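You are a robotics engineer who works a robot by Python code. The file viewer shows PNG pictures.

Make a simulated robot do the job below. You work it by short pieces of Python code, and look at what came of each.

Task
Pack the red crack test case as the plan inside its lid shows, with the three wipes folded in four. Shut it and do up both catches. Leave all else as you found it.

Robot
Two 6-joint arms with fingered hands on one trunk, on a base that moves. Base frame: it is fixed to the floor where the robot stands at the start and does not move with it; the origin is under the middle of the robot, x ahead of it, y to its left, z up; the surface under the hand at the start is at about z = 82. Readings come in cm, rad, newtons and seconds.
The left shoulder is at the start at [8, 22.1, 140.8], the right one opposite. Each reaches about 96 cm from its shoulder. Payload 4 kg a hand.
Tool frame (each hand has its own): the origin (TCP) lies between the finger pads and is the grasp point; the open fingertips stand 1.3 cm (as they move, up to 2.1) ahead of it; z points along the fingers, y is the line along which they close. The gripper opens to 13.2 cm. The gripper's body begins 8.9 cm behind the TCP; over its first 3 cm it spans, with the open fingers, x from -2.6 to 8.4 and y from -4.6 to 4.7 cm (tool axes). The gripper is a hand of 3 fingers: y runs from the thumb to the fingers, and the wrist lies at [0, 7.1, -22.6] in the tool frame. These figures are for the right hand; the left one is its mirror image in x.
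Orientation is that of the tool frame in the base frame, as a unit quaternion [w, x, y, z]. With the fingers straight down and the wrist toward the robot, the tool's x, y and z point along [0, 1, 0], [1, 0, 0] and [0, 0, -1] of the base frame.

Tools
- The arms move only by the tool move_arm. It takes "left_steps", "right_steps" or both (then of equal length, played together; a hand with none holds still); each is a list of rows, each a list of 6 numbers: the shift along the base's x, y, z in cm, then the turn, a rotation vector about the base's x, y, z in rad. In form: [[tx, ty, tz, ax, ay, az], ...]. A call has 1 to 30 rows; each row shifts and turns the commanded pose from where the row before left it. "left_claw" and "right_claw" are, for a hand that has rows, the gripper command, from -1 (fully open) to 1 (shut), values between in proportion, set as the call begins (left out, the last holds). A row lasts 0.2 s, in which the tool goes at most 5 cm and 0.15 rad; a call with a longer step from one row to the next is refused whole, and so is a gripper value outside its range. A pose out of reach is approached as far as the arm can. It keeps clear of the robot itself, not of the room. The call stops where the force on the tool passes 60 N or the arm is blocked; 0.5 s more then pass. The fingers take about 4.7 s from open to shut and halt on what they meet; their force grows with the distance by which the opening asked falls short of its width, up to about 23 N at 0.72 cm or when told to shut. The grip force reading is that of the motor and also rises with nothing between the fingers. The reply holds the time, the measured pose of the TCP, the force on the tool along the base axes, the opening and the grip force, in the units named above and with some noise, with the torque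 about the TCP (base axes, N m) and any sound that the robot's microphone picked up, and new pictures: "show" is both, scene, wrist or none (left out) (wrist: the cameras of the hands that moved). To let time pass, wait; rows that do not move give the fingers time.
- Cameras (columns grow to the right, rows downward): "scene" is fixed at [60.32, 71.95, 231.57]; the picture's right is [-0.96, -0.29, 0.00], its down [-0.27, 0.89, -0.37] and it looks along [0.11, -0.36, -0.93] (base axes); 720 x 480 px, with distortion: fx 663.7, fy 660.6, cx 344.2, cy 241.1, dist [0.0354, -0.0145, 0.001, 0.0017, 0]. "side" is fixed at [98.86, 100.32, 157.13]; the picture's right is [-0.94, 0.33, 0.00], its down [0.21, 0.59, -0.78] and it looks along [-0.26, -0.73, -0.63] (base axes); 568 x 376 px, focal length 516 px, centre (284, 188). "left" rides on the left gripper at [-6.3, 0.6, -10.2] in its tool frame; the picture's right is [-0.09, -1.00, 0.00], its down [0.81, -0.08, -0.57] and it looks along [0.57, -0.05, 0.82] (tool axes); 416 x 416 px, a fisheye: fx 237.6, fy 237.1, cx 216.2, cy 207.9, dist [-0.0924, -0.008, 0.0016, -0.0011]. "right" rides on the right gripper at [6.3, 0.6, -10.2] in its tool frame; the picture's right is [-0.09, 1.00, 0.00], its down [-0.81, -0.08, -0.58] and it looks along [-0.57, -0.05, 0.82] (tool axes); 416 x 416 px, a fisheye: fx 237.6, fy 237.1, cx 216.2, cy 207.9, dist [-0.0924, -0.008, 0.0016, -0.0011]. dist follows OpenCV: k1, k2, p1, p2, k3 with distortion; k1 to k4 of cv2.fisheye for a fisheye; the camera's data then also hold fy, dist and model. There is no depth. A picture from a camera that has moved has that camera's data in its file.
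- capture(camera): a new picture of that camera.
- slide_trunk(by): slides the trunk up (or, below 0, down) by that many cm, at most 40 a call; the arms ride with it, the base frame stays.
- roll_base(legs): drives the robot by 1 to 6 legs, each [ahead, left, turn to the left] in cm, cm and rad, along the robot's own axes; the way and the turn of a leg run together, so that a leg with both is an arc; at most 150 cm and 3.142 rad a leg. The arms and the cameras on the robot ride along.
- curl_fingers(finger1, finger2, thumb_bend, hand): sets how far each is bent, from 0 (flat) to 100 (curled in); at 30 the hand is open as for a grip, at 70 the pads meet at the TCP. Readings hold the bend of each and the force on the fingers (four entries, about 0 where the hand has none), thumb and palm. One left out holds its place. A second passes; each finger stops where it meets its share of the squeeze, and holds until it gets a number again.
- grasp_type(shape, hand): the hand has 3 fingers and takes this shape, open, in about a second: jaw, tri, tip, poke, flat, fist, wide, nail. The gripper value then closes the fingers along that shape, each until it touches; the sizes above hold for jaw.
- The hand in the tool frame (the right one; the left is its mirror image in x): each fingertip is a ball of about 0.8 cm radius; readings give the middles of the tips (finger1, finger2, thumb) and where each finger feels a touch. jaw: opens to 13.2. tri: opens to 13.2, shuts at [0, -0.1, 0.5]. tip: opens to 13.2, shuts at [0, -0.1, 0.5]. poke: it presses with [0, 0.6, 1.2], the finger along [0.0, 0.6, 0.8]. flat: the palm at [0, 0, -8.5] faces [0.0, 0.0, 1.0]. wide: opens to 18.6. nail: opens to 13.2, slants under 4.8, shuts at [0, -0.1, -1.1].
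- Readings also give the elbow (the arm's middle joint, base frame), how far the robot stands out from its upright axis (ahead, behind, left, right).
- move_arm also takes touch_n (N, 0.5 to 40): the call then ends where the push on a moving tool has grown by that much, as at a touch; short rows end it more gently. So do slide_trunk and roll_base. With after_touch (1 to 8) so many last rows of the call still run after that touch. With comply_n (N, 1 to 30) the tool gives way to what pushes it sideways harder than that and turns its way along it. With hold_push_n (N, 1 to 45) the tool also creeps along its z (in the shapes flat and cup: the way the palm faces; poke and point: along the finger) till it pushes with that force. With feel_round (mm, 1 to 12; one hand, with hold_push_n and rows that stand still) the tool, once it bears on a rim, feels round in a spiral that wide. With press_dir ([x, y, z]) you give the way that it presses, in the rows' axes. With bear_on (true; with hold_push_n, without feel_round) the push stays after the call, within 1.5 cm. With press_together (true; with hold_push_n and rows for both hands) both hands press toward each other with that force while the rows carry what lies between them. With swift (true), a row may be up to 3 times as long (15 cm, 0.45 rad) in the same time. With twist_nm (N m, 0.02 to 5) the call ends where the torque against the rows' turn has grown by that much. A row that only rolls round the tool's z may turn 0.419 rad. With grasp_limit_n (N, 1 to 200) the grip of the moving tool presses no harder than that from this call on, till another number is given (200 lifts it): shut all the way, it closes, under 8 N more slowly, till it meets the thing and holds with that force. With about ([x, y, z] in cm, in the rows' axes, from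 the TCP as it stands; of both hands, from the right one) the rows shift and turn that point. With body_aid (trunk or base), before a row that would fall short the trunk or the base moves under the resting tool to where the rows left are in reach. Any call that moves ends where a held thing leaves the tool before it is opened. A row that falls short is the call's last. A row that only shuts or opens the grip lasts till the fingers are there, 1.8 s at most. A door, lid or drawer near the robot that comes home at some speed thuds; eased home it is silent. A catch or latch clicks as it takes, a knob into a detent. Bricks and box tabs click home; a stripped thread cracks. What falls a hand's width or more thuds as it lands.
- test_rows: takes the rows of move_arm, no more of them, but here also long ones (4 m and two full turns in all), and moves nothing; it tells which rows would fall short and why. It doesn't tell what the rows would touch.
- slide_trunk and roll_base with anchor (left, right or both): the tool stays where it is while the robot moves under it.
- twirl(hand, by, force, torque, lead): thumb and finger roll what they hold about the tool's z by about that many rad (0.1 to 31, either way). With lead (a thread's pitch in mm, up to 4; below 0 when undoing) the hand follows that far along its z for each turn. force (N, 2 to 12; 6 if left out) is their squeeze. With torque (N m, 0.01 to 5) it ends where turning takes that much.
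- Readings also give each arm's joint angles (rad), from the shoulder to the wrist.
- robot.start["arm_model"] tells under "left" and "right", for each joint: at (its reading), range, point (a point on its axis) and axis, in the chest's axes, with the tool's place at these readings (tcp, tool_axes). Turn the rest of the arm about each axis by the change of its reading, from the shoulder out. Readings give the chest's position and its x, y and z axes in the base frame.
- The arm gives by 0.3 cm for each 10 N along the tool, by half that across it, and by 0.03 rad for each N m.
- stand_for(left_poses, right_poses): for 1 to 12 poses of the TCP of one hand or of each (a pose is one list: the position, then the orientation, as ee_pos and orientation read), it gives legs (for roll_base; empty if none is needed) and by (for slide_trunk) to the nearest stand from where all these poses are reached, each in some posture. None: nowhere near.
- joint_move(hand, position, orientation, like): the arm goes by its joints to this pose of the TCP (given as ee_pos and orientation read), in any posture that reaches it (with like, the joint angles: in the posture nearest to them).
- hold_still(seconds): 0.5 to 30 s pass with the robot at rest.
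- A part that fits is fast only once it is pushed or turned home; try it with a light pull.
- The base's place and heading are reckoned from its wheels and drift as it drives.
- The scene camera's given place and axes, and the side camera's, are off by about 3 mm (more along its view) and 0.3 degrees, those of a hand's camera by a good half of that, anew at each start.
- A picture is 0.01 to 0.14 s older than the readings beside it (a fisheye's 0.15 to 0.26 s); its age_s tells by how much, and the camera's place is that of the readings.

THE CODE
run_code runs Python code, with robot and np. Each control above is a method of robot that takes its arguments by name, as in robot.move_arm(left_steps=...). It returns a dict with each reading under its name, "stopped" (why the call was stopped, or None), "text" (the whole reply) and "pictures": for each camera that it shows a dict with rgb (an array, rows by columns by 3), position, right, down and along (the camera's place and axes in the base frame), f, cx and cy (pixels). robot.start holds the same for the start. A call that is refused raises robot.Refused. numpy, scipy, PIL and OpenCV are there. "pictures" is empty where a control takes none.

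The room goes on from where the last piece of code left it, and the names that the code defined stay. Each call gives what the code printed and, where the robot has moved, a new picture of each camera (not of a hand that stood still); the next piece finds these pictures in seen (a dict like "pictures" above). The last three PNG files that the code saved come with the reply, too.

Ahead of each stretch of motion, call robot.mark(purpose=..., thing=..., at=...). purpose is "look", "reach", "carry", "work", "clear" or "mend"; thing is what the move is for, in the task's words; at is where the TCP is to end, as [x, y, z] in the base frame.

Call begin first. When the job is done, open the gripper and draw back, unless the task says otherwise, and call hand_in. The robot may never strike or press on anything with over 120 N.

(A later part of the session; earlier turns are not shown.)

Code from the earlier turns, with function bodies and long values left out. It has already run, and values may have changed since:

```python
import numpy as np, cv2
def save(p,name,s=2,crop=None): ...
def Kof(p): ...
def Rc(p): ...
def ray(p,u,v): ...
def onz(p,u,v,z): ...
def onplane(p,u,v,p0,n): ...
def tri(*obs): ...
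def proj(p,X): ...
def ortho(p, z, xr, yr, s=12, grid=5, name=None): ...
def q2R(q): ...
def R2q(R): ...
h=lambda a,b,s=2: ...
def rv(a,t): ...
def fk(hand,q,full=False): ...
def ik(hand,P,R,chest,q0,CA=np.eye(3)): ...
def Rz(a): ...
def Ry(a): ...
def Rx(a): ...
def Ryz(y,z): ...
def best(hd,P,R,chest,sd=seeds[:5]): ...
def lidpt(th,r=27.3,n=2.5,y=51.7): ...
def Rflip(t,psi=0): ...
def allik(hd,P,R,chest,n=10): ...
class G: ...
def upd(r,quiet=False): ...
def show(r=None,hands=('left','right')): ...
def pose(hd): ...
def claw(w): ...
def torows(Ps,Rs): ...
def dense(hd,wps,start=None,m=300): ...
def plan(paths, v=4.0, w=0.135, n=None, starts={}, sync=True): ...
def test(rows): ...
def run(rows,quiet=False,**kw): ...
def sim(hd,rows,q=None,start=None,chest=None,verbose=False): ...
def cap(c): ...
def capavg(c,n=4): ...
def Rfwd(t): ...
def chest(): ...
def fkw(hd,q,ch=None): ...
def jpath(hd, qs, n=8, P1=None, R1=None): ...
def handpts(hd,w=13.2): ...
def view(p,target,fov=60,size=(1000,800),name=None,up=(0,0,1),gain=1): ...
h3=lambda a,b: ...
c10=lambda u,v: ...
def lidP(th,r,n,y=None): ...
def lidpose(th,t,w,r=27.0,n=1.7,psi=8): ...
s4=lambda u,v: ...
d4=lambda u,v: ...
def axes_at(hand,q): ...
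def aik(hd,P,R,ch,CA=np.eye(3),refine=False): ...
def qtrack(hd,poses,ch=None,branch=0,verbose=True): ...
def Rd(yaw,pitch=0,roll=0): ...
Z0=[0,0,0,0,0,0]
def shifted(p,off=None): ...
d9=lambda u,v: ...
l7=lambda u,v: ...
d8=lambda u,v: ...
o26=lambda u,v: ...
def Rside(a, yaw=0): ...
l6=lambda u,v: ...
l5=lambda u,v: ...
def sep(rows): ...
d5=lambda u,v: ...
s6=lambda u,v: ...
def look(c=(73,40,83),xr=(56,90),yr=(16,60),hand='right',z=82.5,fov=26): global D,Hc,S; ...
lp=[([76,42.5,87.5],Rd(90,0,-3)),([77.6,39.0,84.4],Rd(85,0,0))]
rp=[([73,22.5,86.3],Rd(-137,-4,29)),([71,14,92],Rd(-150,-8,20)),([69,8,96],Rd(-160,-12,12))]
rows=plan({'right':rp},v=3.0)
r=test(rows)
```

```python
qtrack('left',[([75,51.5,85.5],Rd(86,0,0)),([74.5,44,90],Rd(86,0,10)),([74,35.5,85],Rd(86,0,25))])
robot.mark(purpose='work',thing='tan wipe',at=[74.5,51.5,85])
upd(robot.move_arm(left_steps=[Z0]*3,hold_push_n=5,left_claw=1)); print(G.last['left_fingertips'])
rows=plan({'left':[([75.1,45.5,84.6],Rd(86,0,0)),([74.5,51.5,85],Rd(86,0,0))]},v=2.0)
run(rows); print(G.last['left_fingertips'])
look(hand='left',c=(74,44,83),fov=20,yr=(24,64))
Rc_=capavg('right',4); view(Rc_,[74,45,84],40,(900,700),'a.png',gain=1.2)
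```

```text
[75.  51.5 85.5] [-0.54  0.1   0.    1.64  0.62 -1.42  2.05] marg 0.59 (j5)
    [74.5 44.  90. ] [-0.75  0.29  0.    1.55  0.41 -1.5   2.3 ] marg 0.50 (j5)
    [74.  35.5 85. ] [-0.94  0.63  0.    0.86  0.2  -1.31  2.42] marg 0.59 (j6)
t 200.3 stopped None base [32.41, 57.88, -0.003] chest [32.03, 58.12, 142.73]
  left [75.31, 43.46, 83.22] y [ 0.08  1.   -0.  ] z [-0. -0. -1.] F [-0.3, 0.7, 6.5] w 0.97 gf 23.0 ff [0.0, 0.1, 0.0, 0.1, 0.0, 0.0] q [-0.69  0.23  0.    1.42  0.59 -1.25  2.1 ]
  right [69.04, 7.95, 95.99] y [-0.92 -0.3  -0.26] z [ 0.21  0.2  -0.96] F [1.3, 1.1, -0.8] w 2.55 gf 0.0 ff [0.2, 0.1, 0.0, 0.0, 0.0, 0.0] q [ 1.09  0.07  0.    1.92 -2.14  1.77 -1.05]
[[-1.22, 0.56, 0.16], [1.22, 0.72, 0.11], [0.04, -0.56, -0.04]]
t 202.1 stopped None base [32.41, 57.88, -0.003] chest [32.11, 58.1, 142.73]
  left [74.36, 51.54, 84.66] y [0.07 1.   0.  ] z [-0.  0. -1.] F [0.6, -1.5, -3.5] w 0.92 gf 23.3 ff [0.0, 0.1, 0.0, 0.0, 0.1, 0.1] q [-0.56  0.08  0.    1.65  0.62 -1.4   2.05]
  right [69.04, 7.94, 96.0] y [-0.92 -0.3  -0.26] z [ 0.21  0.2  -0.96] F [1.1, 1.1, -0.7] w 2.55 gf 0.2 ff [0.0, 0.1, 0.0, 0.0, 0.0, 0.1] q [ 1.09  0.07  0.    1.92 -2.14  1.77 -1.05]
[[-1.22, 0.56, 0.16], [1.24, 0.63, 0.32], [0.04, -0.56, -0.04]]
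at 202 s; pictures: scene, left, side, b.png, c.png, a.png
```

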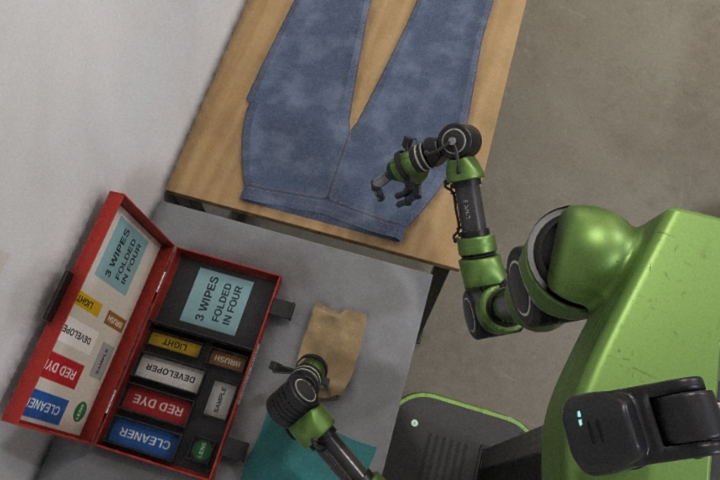

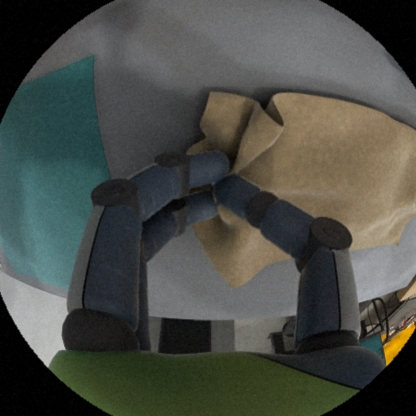

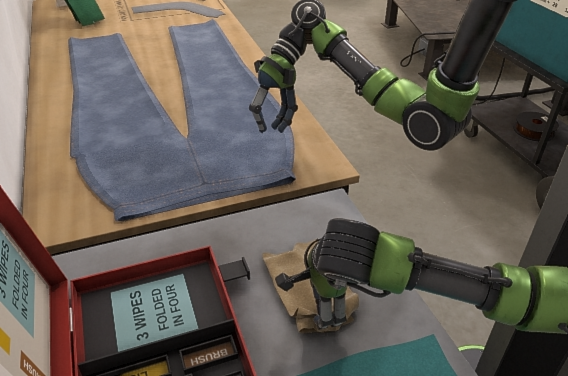

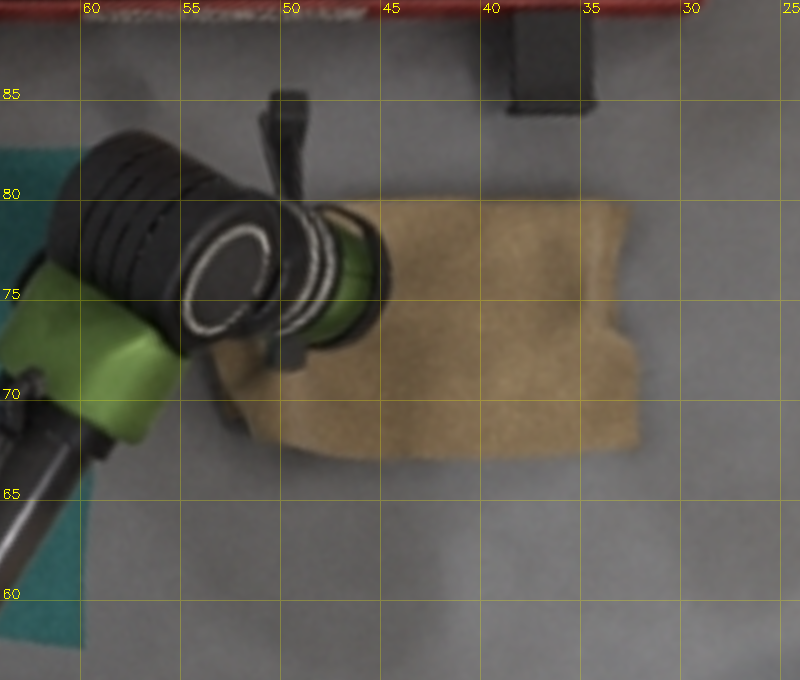

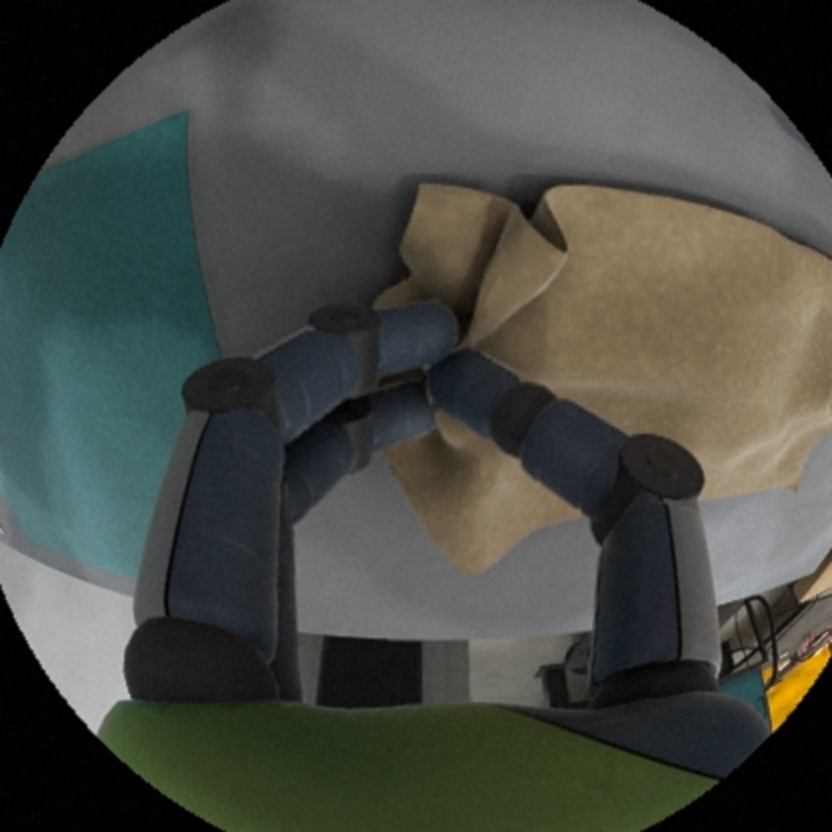

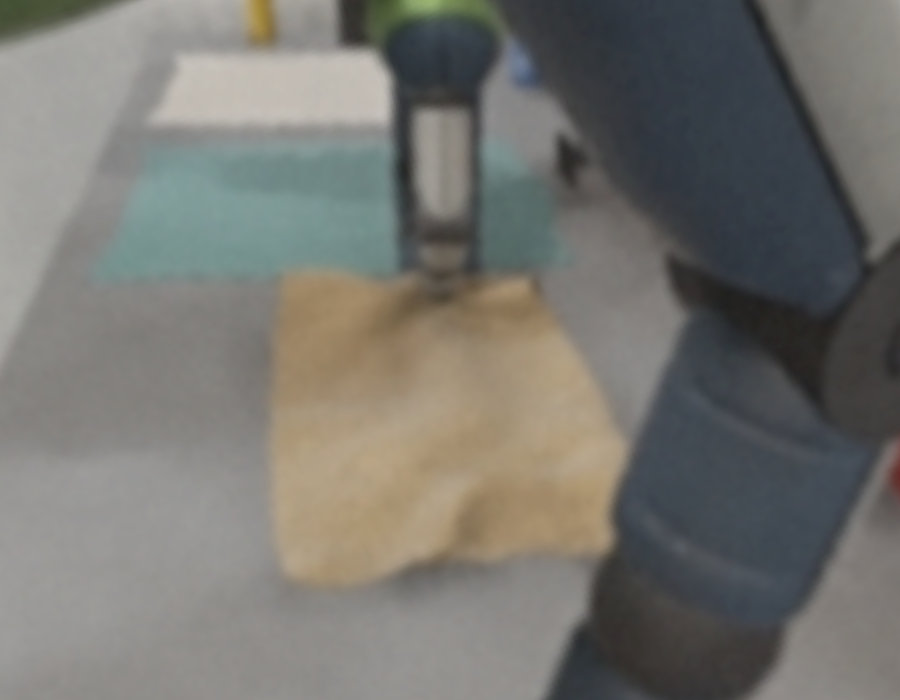

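```python
X=74.4
fp=[([X,50.2,87.6],Rd(88,0,-3)),([X,47.2,89.6],Rd(89,0,2)),([X,43.6,90.1],Rd(90,0,10)),([X,40,89],Rd(90,0,18)),([X,37.3,86.6],Rd(90,0,25))]
qtrack('left',fp)
rows=plan({'left':fp},v=1.3,w=0.08)
r=test(rows)
if 'every row is in reach' in r['text']:
    robot.mark(purpose='work',thing='tan wipe',at=[X,37,85])
    run(rows); print(G.last['left_fingertips'])
    look(hand='left',c=(74,40,84),fov=18,yr=(22,58))
    Rc_=capavg('right',4); view(Rc_,[74,38,84],40,(900,700),'b.png',gain=1.2)
```

```text
[74.4 50.2 87.6] [-0.55  0.08  0.    1.71  0.65 -1.4   2.11] marg 0.60 (j5)
    [74.4 47.2 89.6] [-0.65  0.17  0.    1.69  0.53 -1.44  2.25] marg 0.57 (j5)
    [74.4 43.6 90.1] [-0.76  0.29  0.    1.56  0.37 -1.47  2.37] marg 0.54 (j5)
    [74.4 40.  89. ] [-0.86  0.42  0.    1.33  0.25 -1.46  2.44] marg 0.55 (j5)
    [74.4 37.3 86.6] [-0.92  0.56  0.    1.02  0.16 -1.38  2.48] marg 0.52 (j6)
TEST 18 rows: every row is in reach
left fingertips at the last pose, as now bent (base frame): [[75.6, 37.9, 86.6], [73.2, 38.0, 86.5], [74.4, 36.8, 86.4]]
t 206.2 stopped None base [32.41, 57.88, -0.003] chest [32.15, 57.96, 142.73]
  left [74.4, 37.33, 86.57] y [-0.    0.91  0.42] z [ 0.    0.42 -0.91] F [2.6, 0.3, -3.8] w 0.69 gf 23.1 ff [0.0, 0.0, 0.1, 0.0, 0.1, 0.0] q [-0.93  0.55  0.    1.05  0.16 -1.39  2.49]
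  right [69.04, 7.93, 96.0] y [-0.92 -0.3  -0.26] z [ 0.21  0.2  -0.96] F [1.6, 0.9, -0.5] w 2.55 gf 0.0 ff [0.0, 0.0, 0.1, 0.1, 0.0, 0.1] q [ 1.09  0.06  0.    1.92 -2.14  1.77 -1.05]
[[-1.13, 0.52, 0.33], [1.24, 0.63, 0.32], [0.03, -0.46, 0.02]]
at 206 s; pictures: scene, left, side, a.png, c.png, b.png
```

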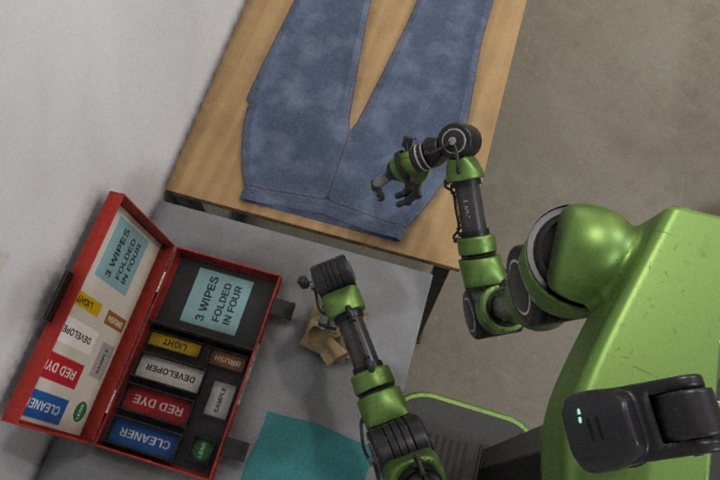

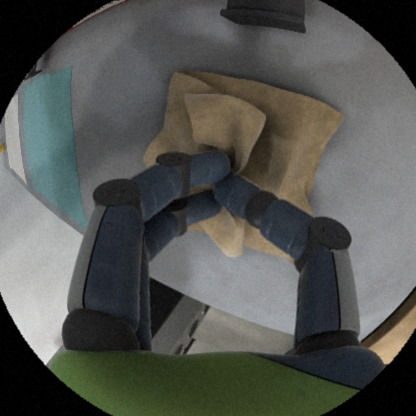

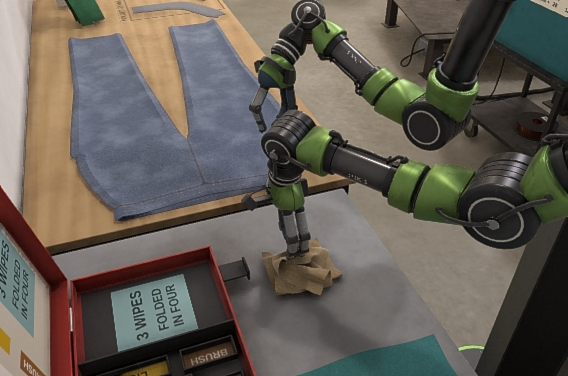

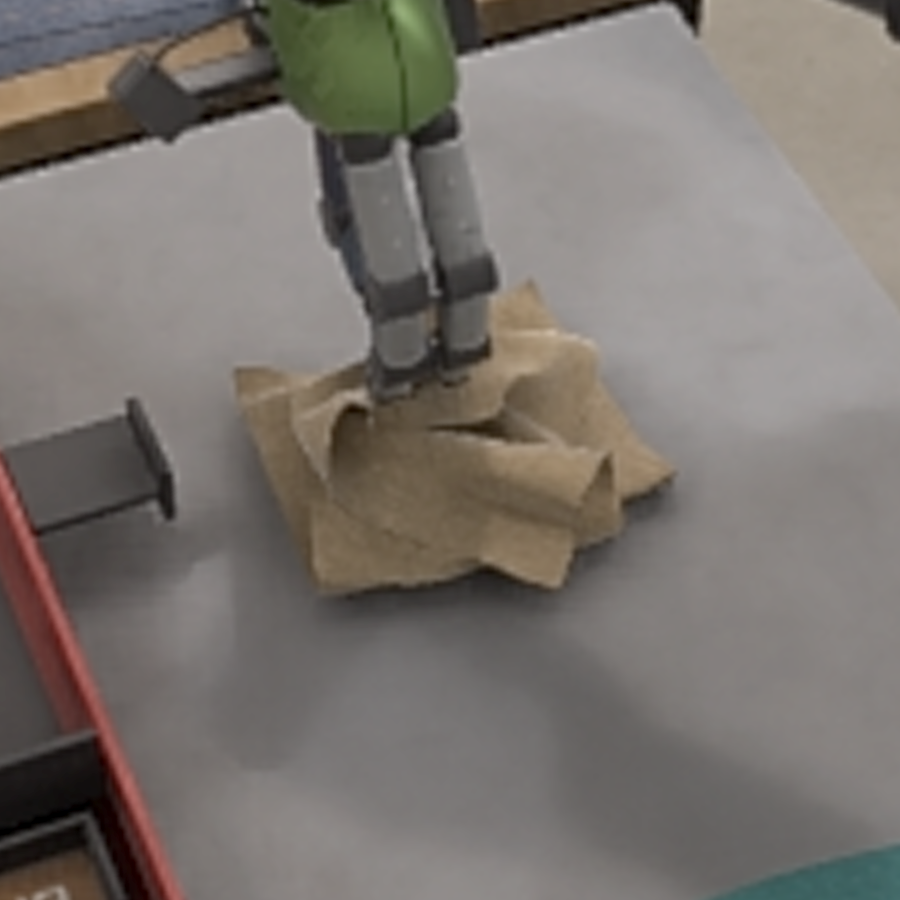

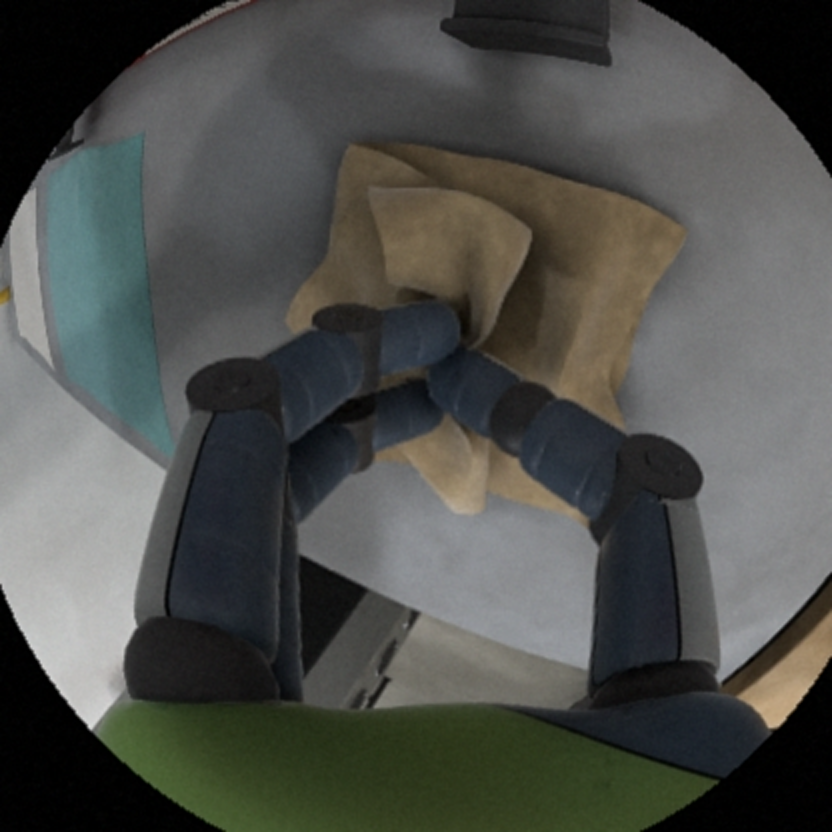

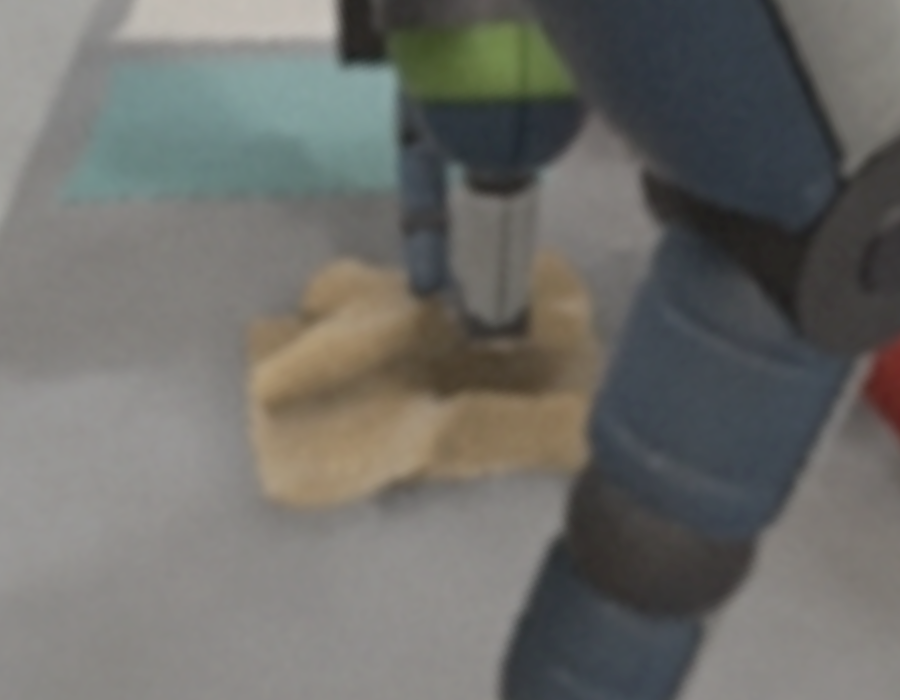

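```python
Lc=capavg('left',6); ortho(Lc,82.6,(62,86),(26,52),34,2,'a.png')
D=capavg('side',8); view(shifted(D),[73.5,40,84],13,(1000,800),'b.png',gain=1.3)
S=capavg('scene',6); ortho(shifted(S),82.8,(62,86),(26,52),30,2,'c.png')
```

```text
at 206 s; pictures: a.png, b.png, c.png
```

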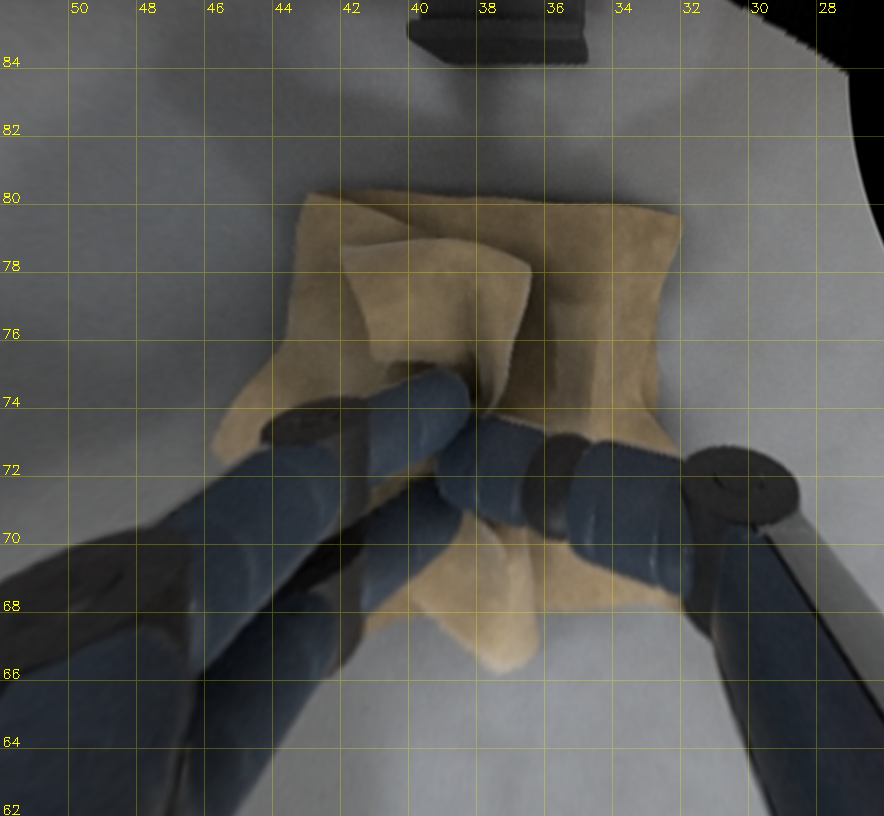

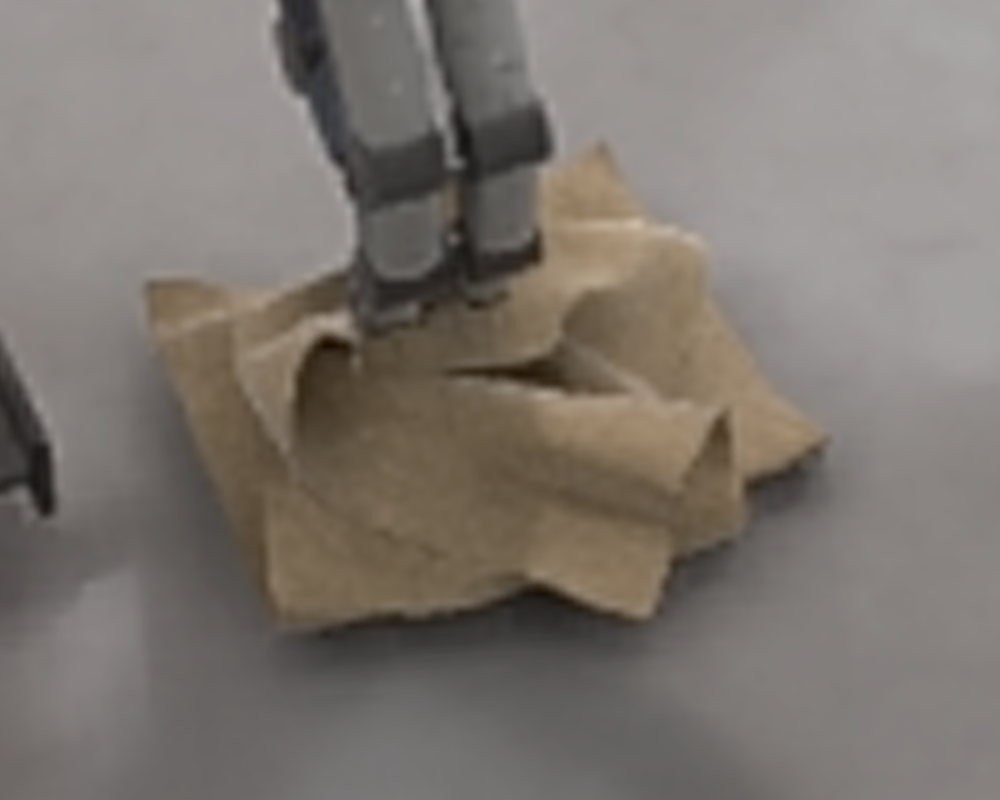

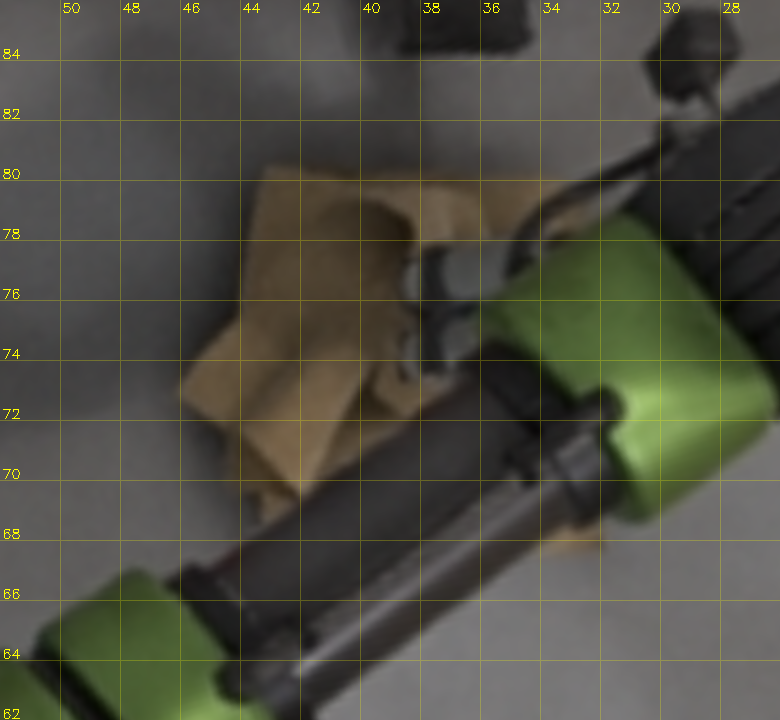

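```python
robot.mark(purpose='clear',thing='tan wipe',at=[73,52,92])
run(plan({'left':[([X,36.2,85.2],Rd(90,0,25))]},v=1.0),quiet=True)
upd(robot.move_arm(left_steps=[Z0],left_claw=claw(3)),True)
rows=plan({'left':[([X,35,89],Rd(90,0,20)),([74,42,93],Rd(90,0,5)),([73,52,92],Rd(90,0,-10))]},v=3)
r=test(rows)
if 'every row is in reach' in r['text']: run(rows)
Lc=capavg('left',6); ortho(Lc,83,(62,86),(26,52),34,2,'a.png')
D=capavg('side',8); view(shifted(D),[73.5,40,84],13,(1000,800),'b.png',gain=1.3)
S=capavg('scene',6); ortho(shifted(S),83,(62,86),(26,52),30,2,'c.png')
```

```text
TEST 10 rows: every row is in reach
left fingertips at the last pose, as now bent (base frame): [[74.2, 54.2, 91.1], [71.8, 54.2, 91.1], [73.0, 49.6, 92.0]]
t 210.8 stopped None base [32.41, 57.88, -0.003] chest [32.09, 58.11, 142.74]
  left [72.99, 51.98, 91.99] y [ 0.    0.99 -0.17] z [ 0.   -0.17 -0.99] F [0.6, -1.7, -3.2] w 2.91 gf 0.1 ff [0.0, 0.1, 0.0, 0.1, 0.0, 0.0] q [-0.48 -0.    0.    1.92  0.75 -1.45  2.14]
  right [69.04, 7.93, 96.0] y [-0.92 -0.3  -0.26] z [ 0.21  0.2  -0.96] F [1.4, 1.3, -0.9] w 2.55 gf 0.0 ff [0.0, 0.1, 0.0, 0.0, 0.0, 0.0] q [ 1.09  0.07  0.    1.92 -2.14  1.77 -1.05]
at 211 s; pictures: scene, left, side, a.png, b.png, c.png
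```

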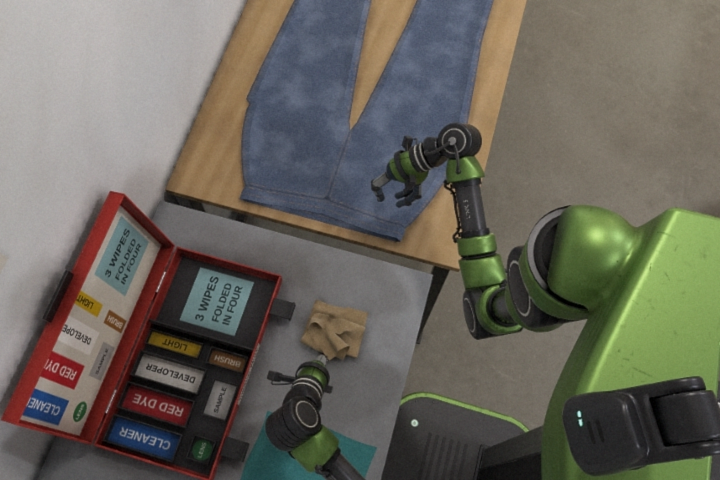

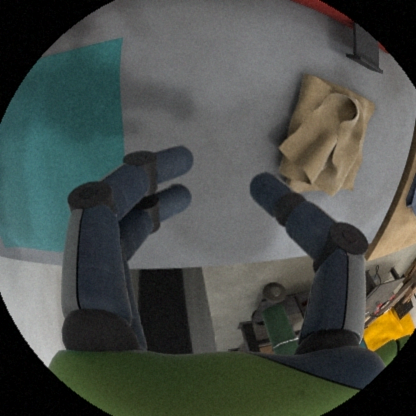

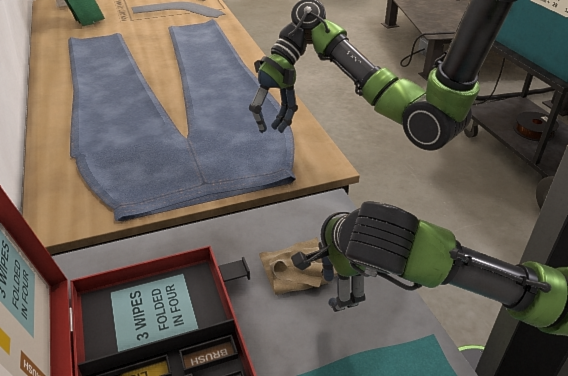

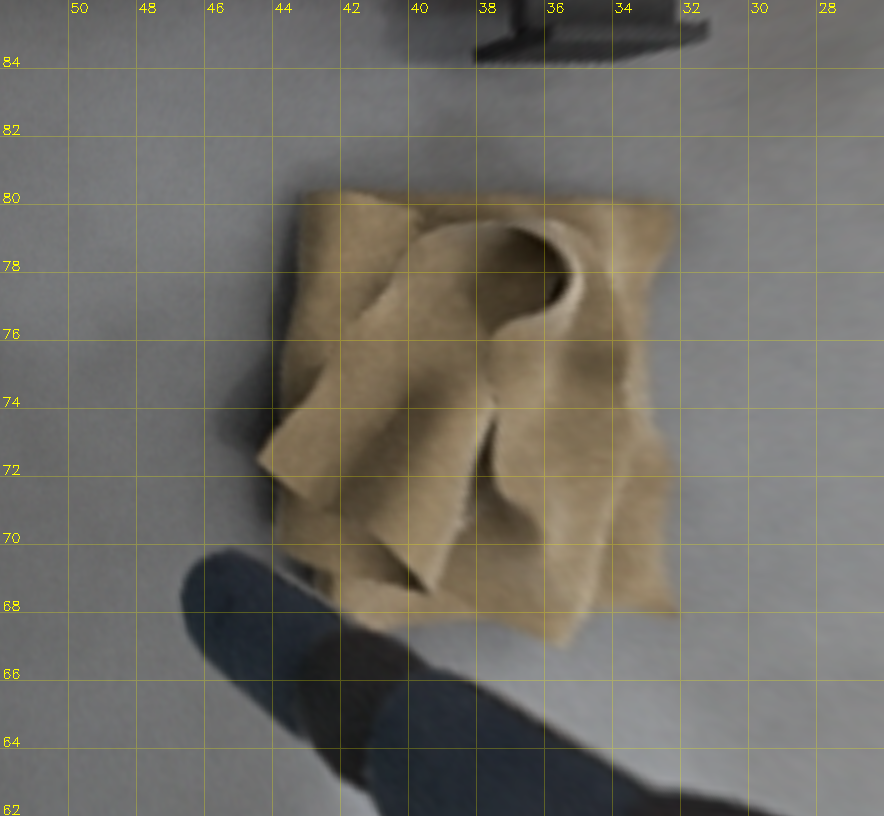

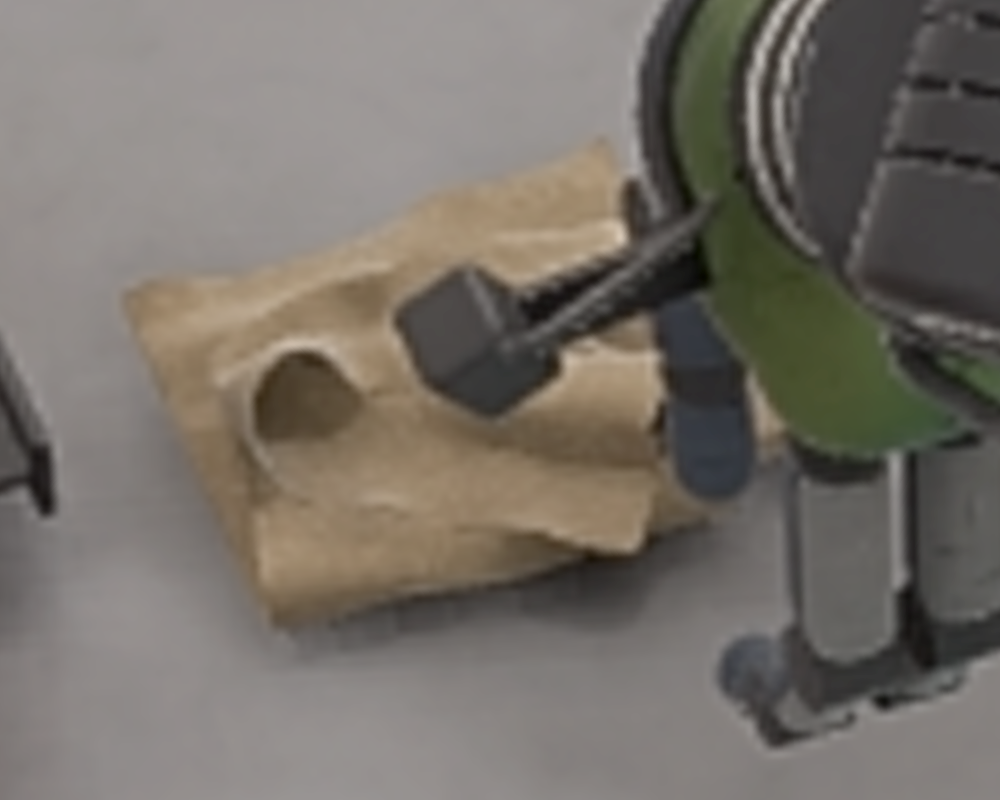

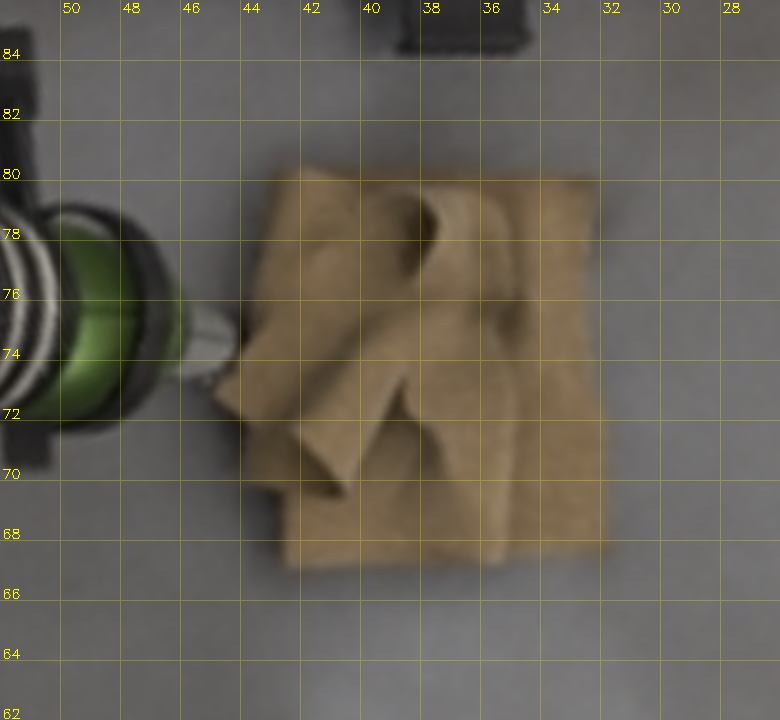

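```python
robot.mark(purpose='work',thing='tan wipe',at=[69,29,85])
r=upd(robot.curl_fingers(finger1=66,finger2=66,thumb_bend=28,hand='left'),True); print(r['left_fingertips'])
Ft=np.mean(r['left_fingertips'][:2],0)
def viaF(F,R,Ft): return (np.array(F,float)-R@Ft,R)
R=Rd(78,0,-20)
sw=[viaF(F,R,Ft) for F in ([72.8,49,84.3],[72.3,46.6,83.05],[72.0,45.1,83.1],[71.8,44.3,84.3],[71,41,84.6],[70,36,84.3],[69,30,83.9],[69,28.5,86.5])]
qtrack('left',sw)
rows=plan({'left':sw},v=1.5)
r=test(rows)
for P,R in sw[3:5]: print((P+np.array(G.last['left_fingertips'])@R.T).round(1).tolist())
```

```text
[[-1.21, 1.47, 0.6], [1.21, 1.44, 0.6], [-0.03, -7.74, 0.45]]
    [72.5 47.9 85.4] [-0.48  0.01  0.    1.63  1.   -1.33  1.72] marg 0.68 (j5)
    [72.  45.5 84.1] [-0.54  0.04  0.    1.57  1.   -1.26  1.72] marg 0.75 (j5)
    [71.7 44.  84.2] [-0.58  0.05  0.    1.55  0.99 -1.23  1.74] marg 0.78 (j5)
    [71.5 43.2 85.4] [-0.6   0.06  0.    1.58  0.98 -1.23  1.78] marg 0.78 (j5)
    [70.7 39.9 85.7] [-0.67  0.09  0.    1.55  0.96 -1.17  1.83] marg 0.84 (j5)
    [69.7 34.9 85.4] [-0.77  0.16  0.    1.45  0.93 -1.07  1.87] marg 0.94 (j5)
    [68.7 28.9 85. ] [-0.88  0.27  0.    1.29  0.91 -0.96  1.9 ] marg 0.99 (j0)
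    [68.7 27.4 87.6] [-0.9   0.3   0.    1.33  0.87 -0.98  1.98] marg 0.97 (j0)
TEST 26 rows: every row is in reach
left fingertips at the last pose, as now bent (base frame): [[70.2, 28.4, 86.6], [67.8, 28.8, 86.4], [67.1, 20.2, 89.8]]
[[73.0, 44.1, 84.4], [70.6, 44.5, 84.2], [69.9, 35.9, 87.5]]
[[72.2, 40.8, 84.7], [69.8, 41.2, 84.5], [69.1, 32.6, 87.8]]
at 212 s; pictures: scene, left, side
```

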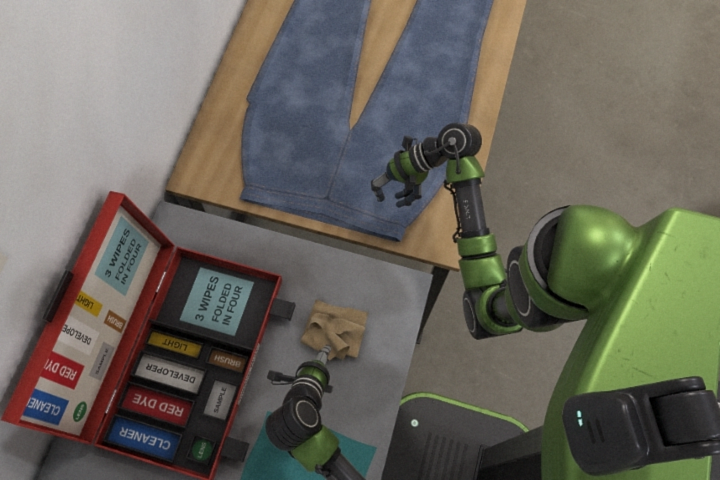

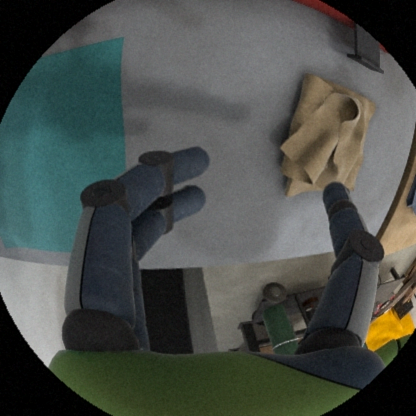

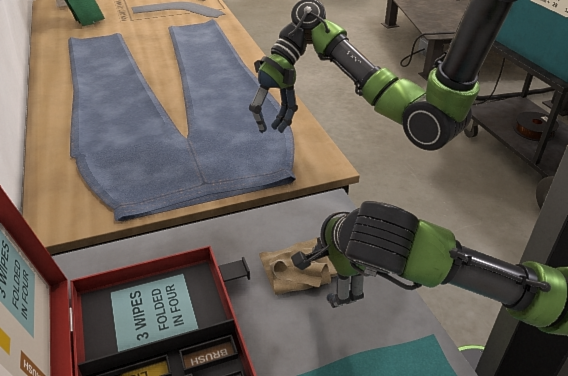

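```python
rows=plan({'left':sw[:5]},v=1.3)
run(rows)
Lc=capavg('left',4); save(Lc,'a.png',2)
D=capavg('side',5); view(shifted(D),[73.5,40,84],13,(1000,800),'b.png',gain=1.3)
```

```text
t 215.9 stopped None base [32.41, 57.88, -0.003] chest [32.1, 58.07, 142.74]
  left [70.69, 39.94, 85.58] y [ 0.2   0.92 -0.34] z [-0.01 -0.34 -0.94] F [-0.9, -1.5, -2.0] w 7.77 gf 0.1 ff [0.1, 0.0, 0.0, 0.0, 0.0, 0.0] q [-0.68  0.09  0.    1.56  0.95 -1.17  1.85]
  right [69.04, 7.94, 96.0] y [-0.92 -0.3  -0.26] z [ 0.21  0.2  -0.96] F [0.9, 1.0, -0.5] w 2.55 gf 0.0 ff [0.0, 0.1, 0.1, 0.0, 0.1, 0.0] q [ 1.09  0.06  0.    1.92 -2.14  1.77 -1.05]
at 216 s; pictures: scene, left, side, a.png, b.png
```

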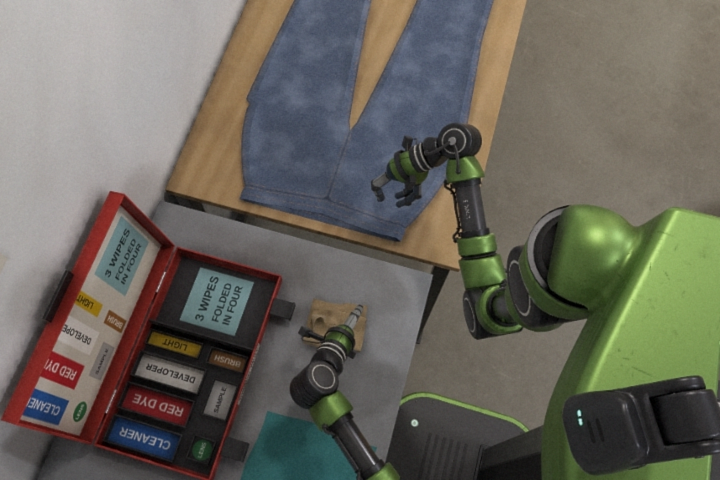

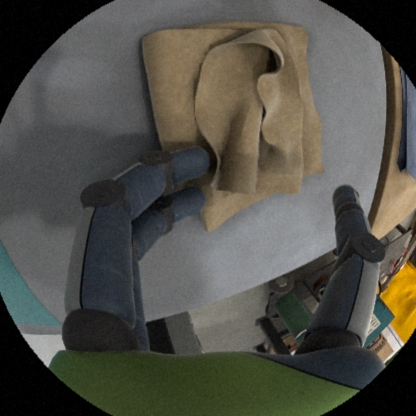

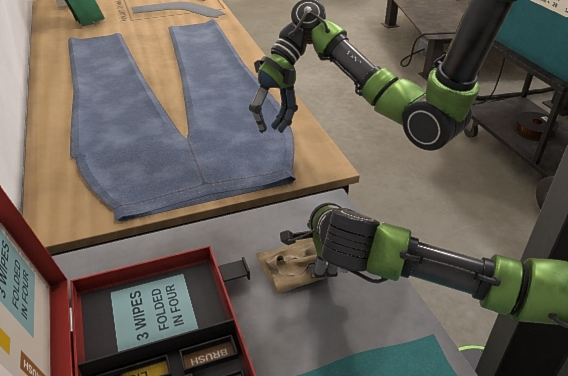

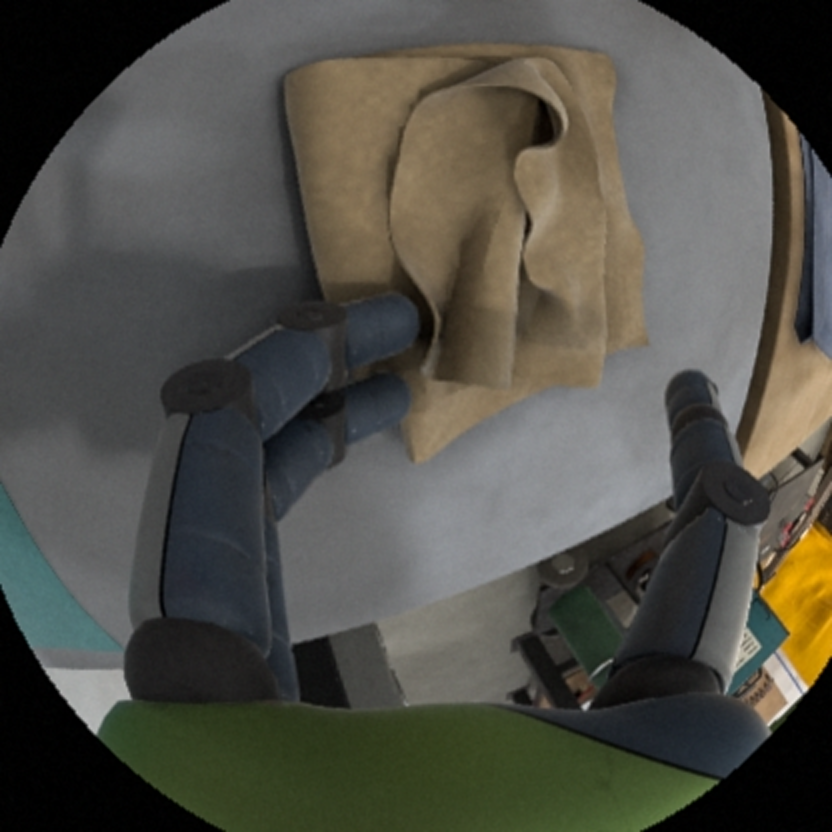

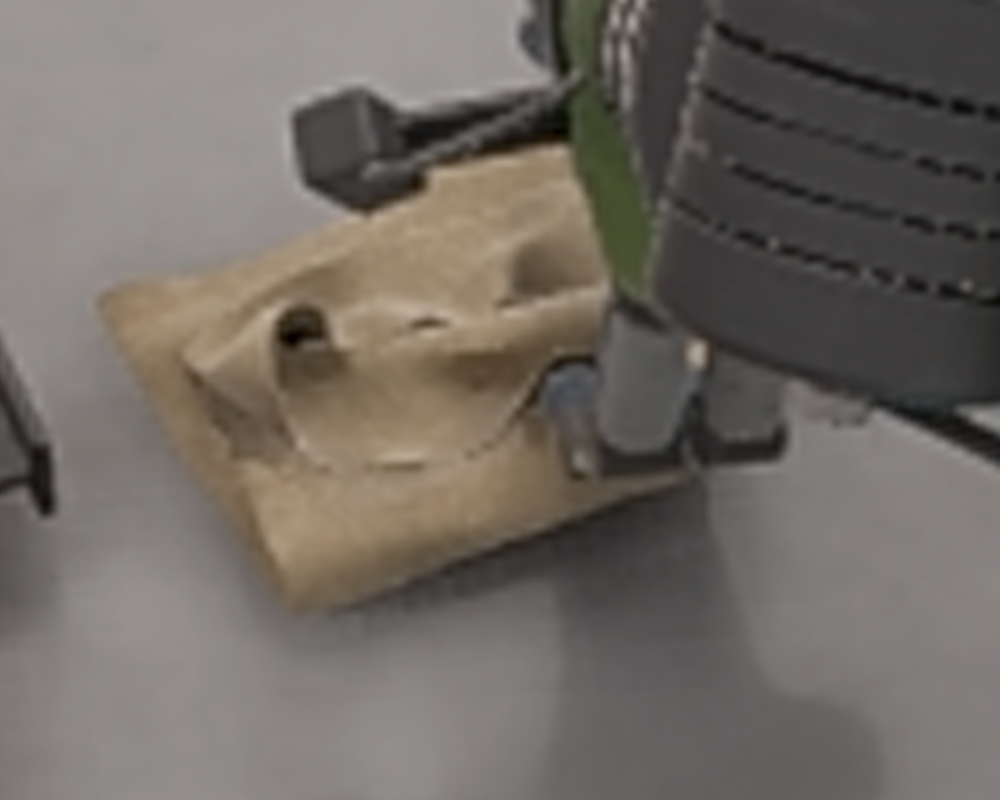

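```python
R=Rd(78,0,-20)
sw2=[viaF(F,R,Ft) for F in ([71.3,38.5,85.0],[70.8,35.5,84.8],[70.2,33,84.4])]
run(plan({'left':sw2},v=1.3))
Lc=capavg('left',4); save(Lc,'a.png',2)
D=capavg('side',5); view(shifted(D),[73.5,38,84],13,(1000,800),'b.png',gain=1.3)
```

```text
t 217.9 stopped None base [32.41, 57.88, -0.003] chest [32.11, 58.03, 142.73]
  left [69.92, 31.78, 85.49] y [ 0.21  0.92 -0.34] z [ 0.   -0.35 -0.94] F [-0.6, -1.9, -1.9] w 7.77 gf 0.0 ff [0.0, 0.0, 0.0, 0.1, 0.0, 0.0] q [-0.83  0.22  0.    1.38  0.92 -1.02  1.89]
  right [69.04, 7.94, 96.0] y [-0.92 -0.3  -0.26] z [ 0.21  0.2  -0.96] F [1.3, 1.7, -0.4] w 2.55 gf 0.1 ff [0.0, 0.1, 0.1, 0.0, 0.1, 0.0] q [ 1.09  0.06  0.    1.92 -2.14  1.77 -1.05]
at 218 s; pictures: scene, left, side, a.png, b.png
```

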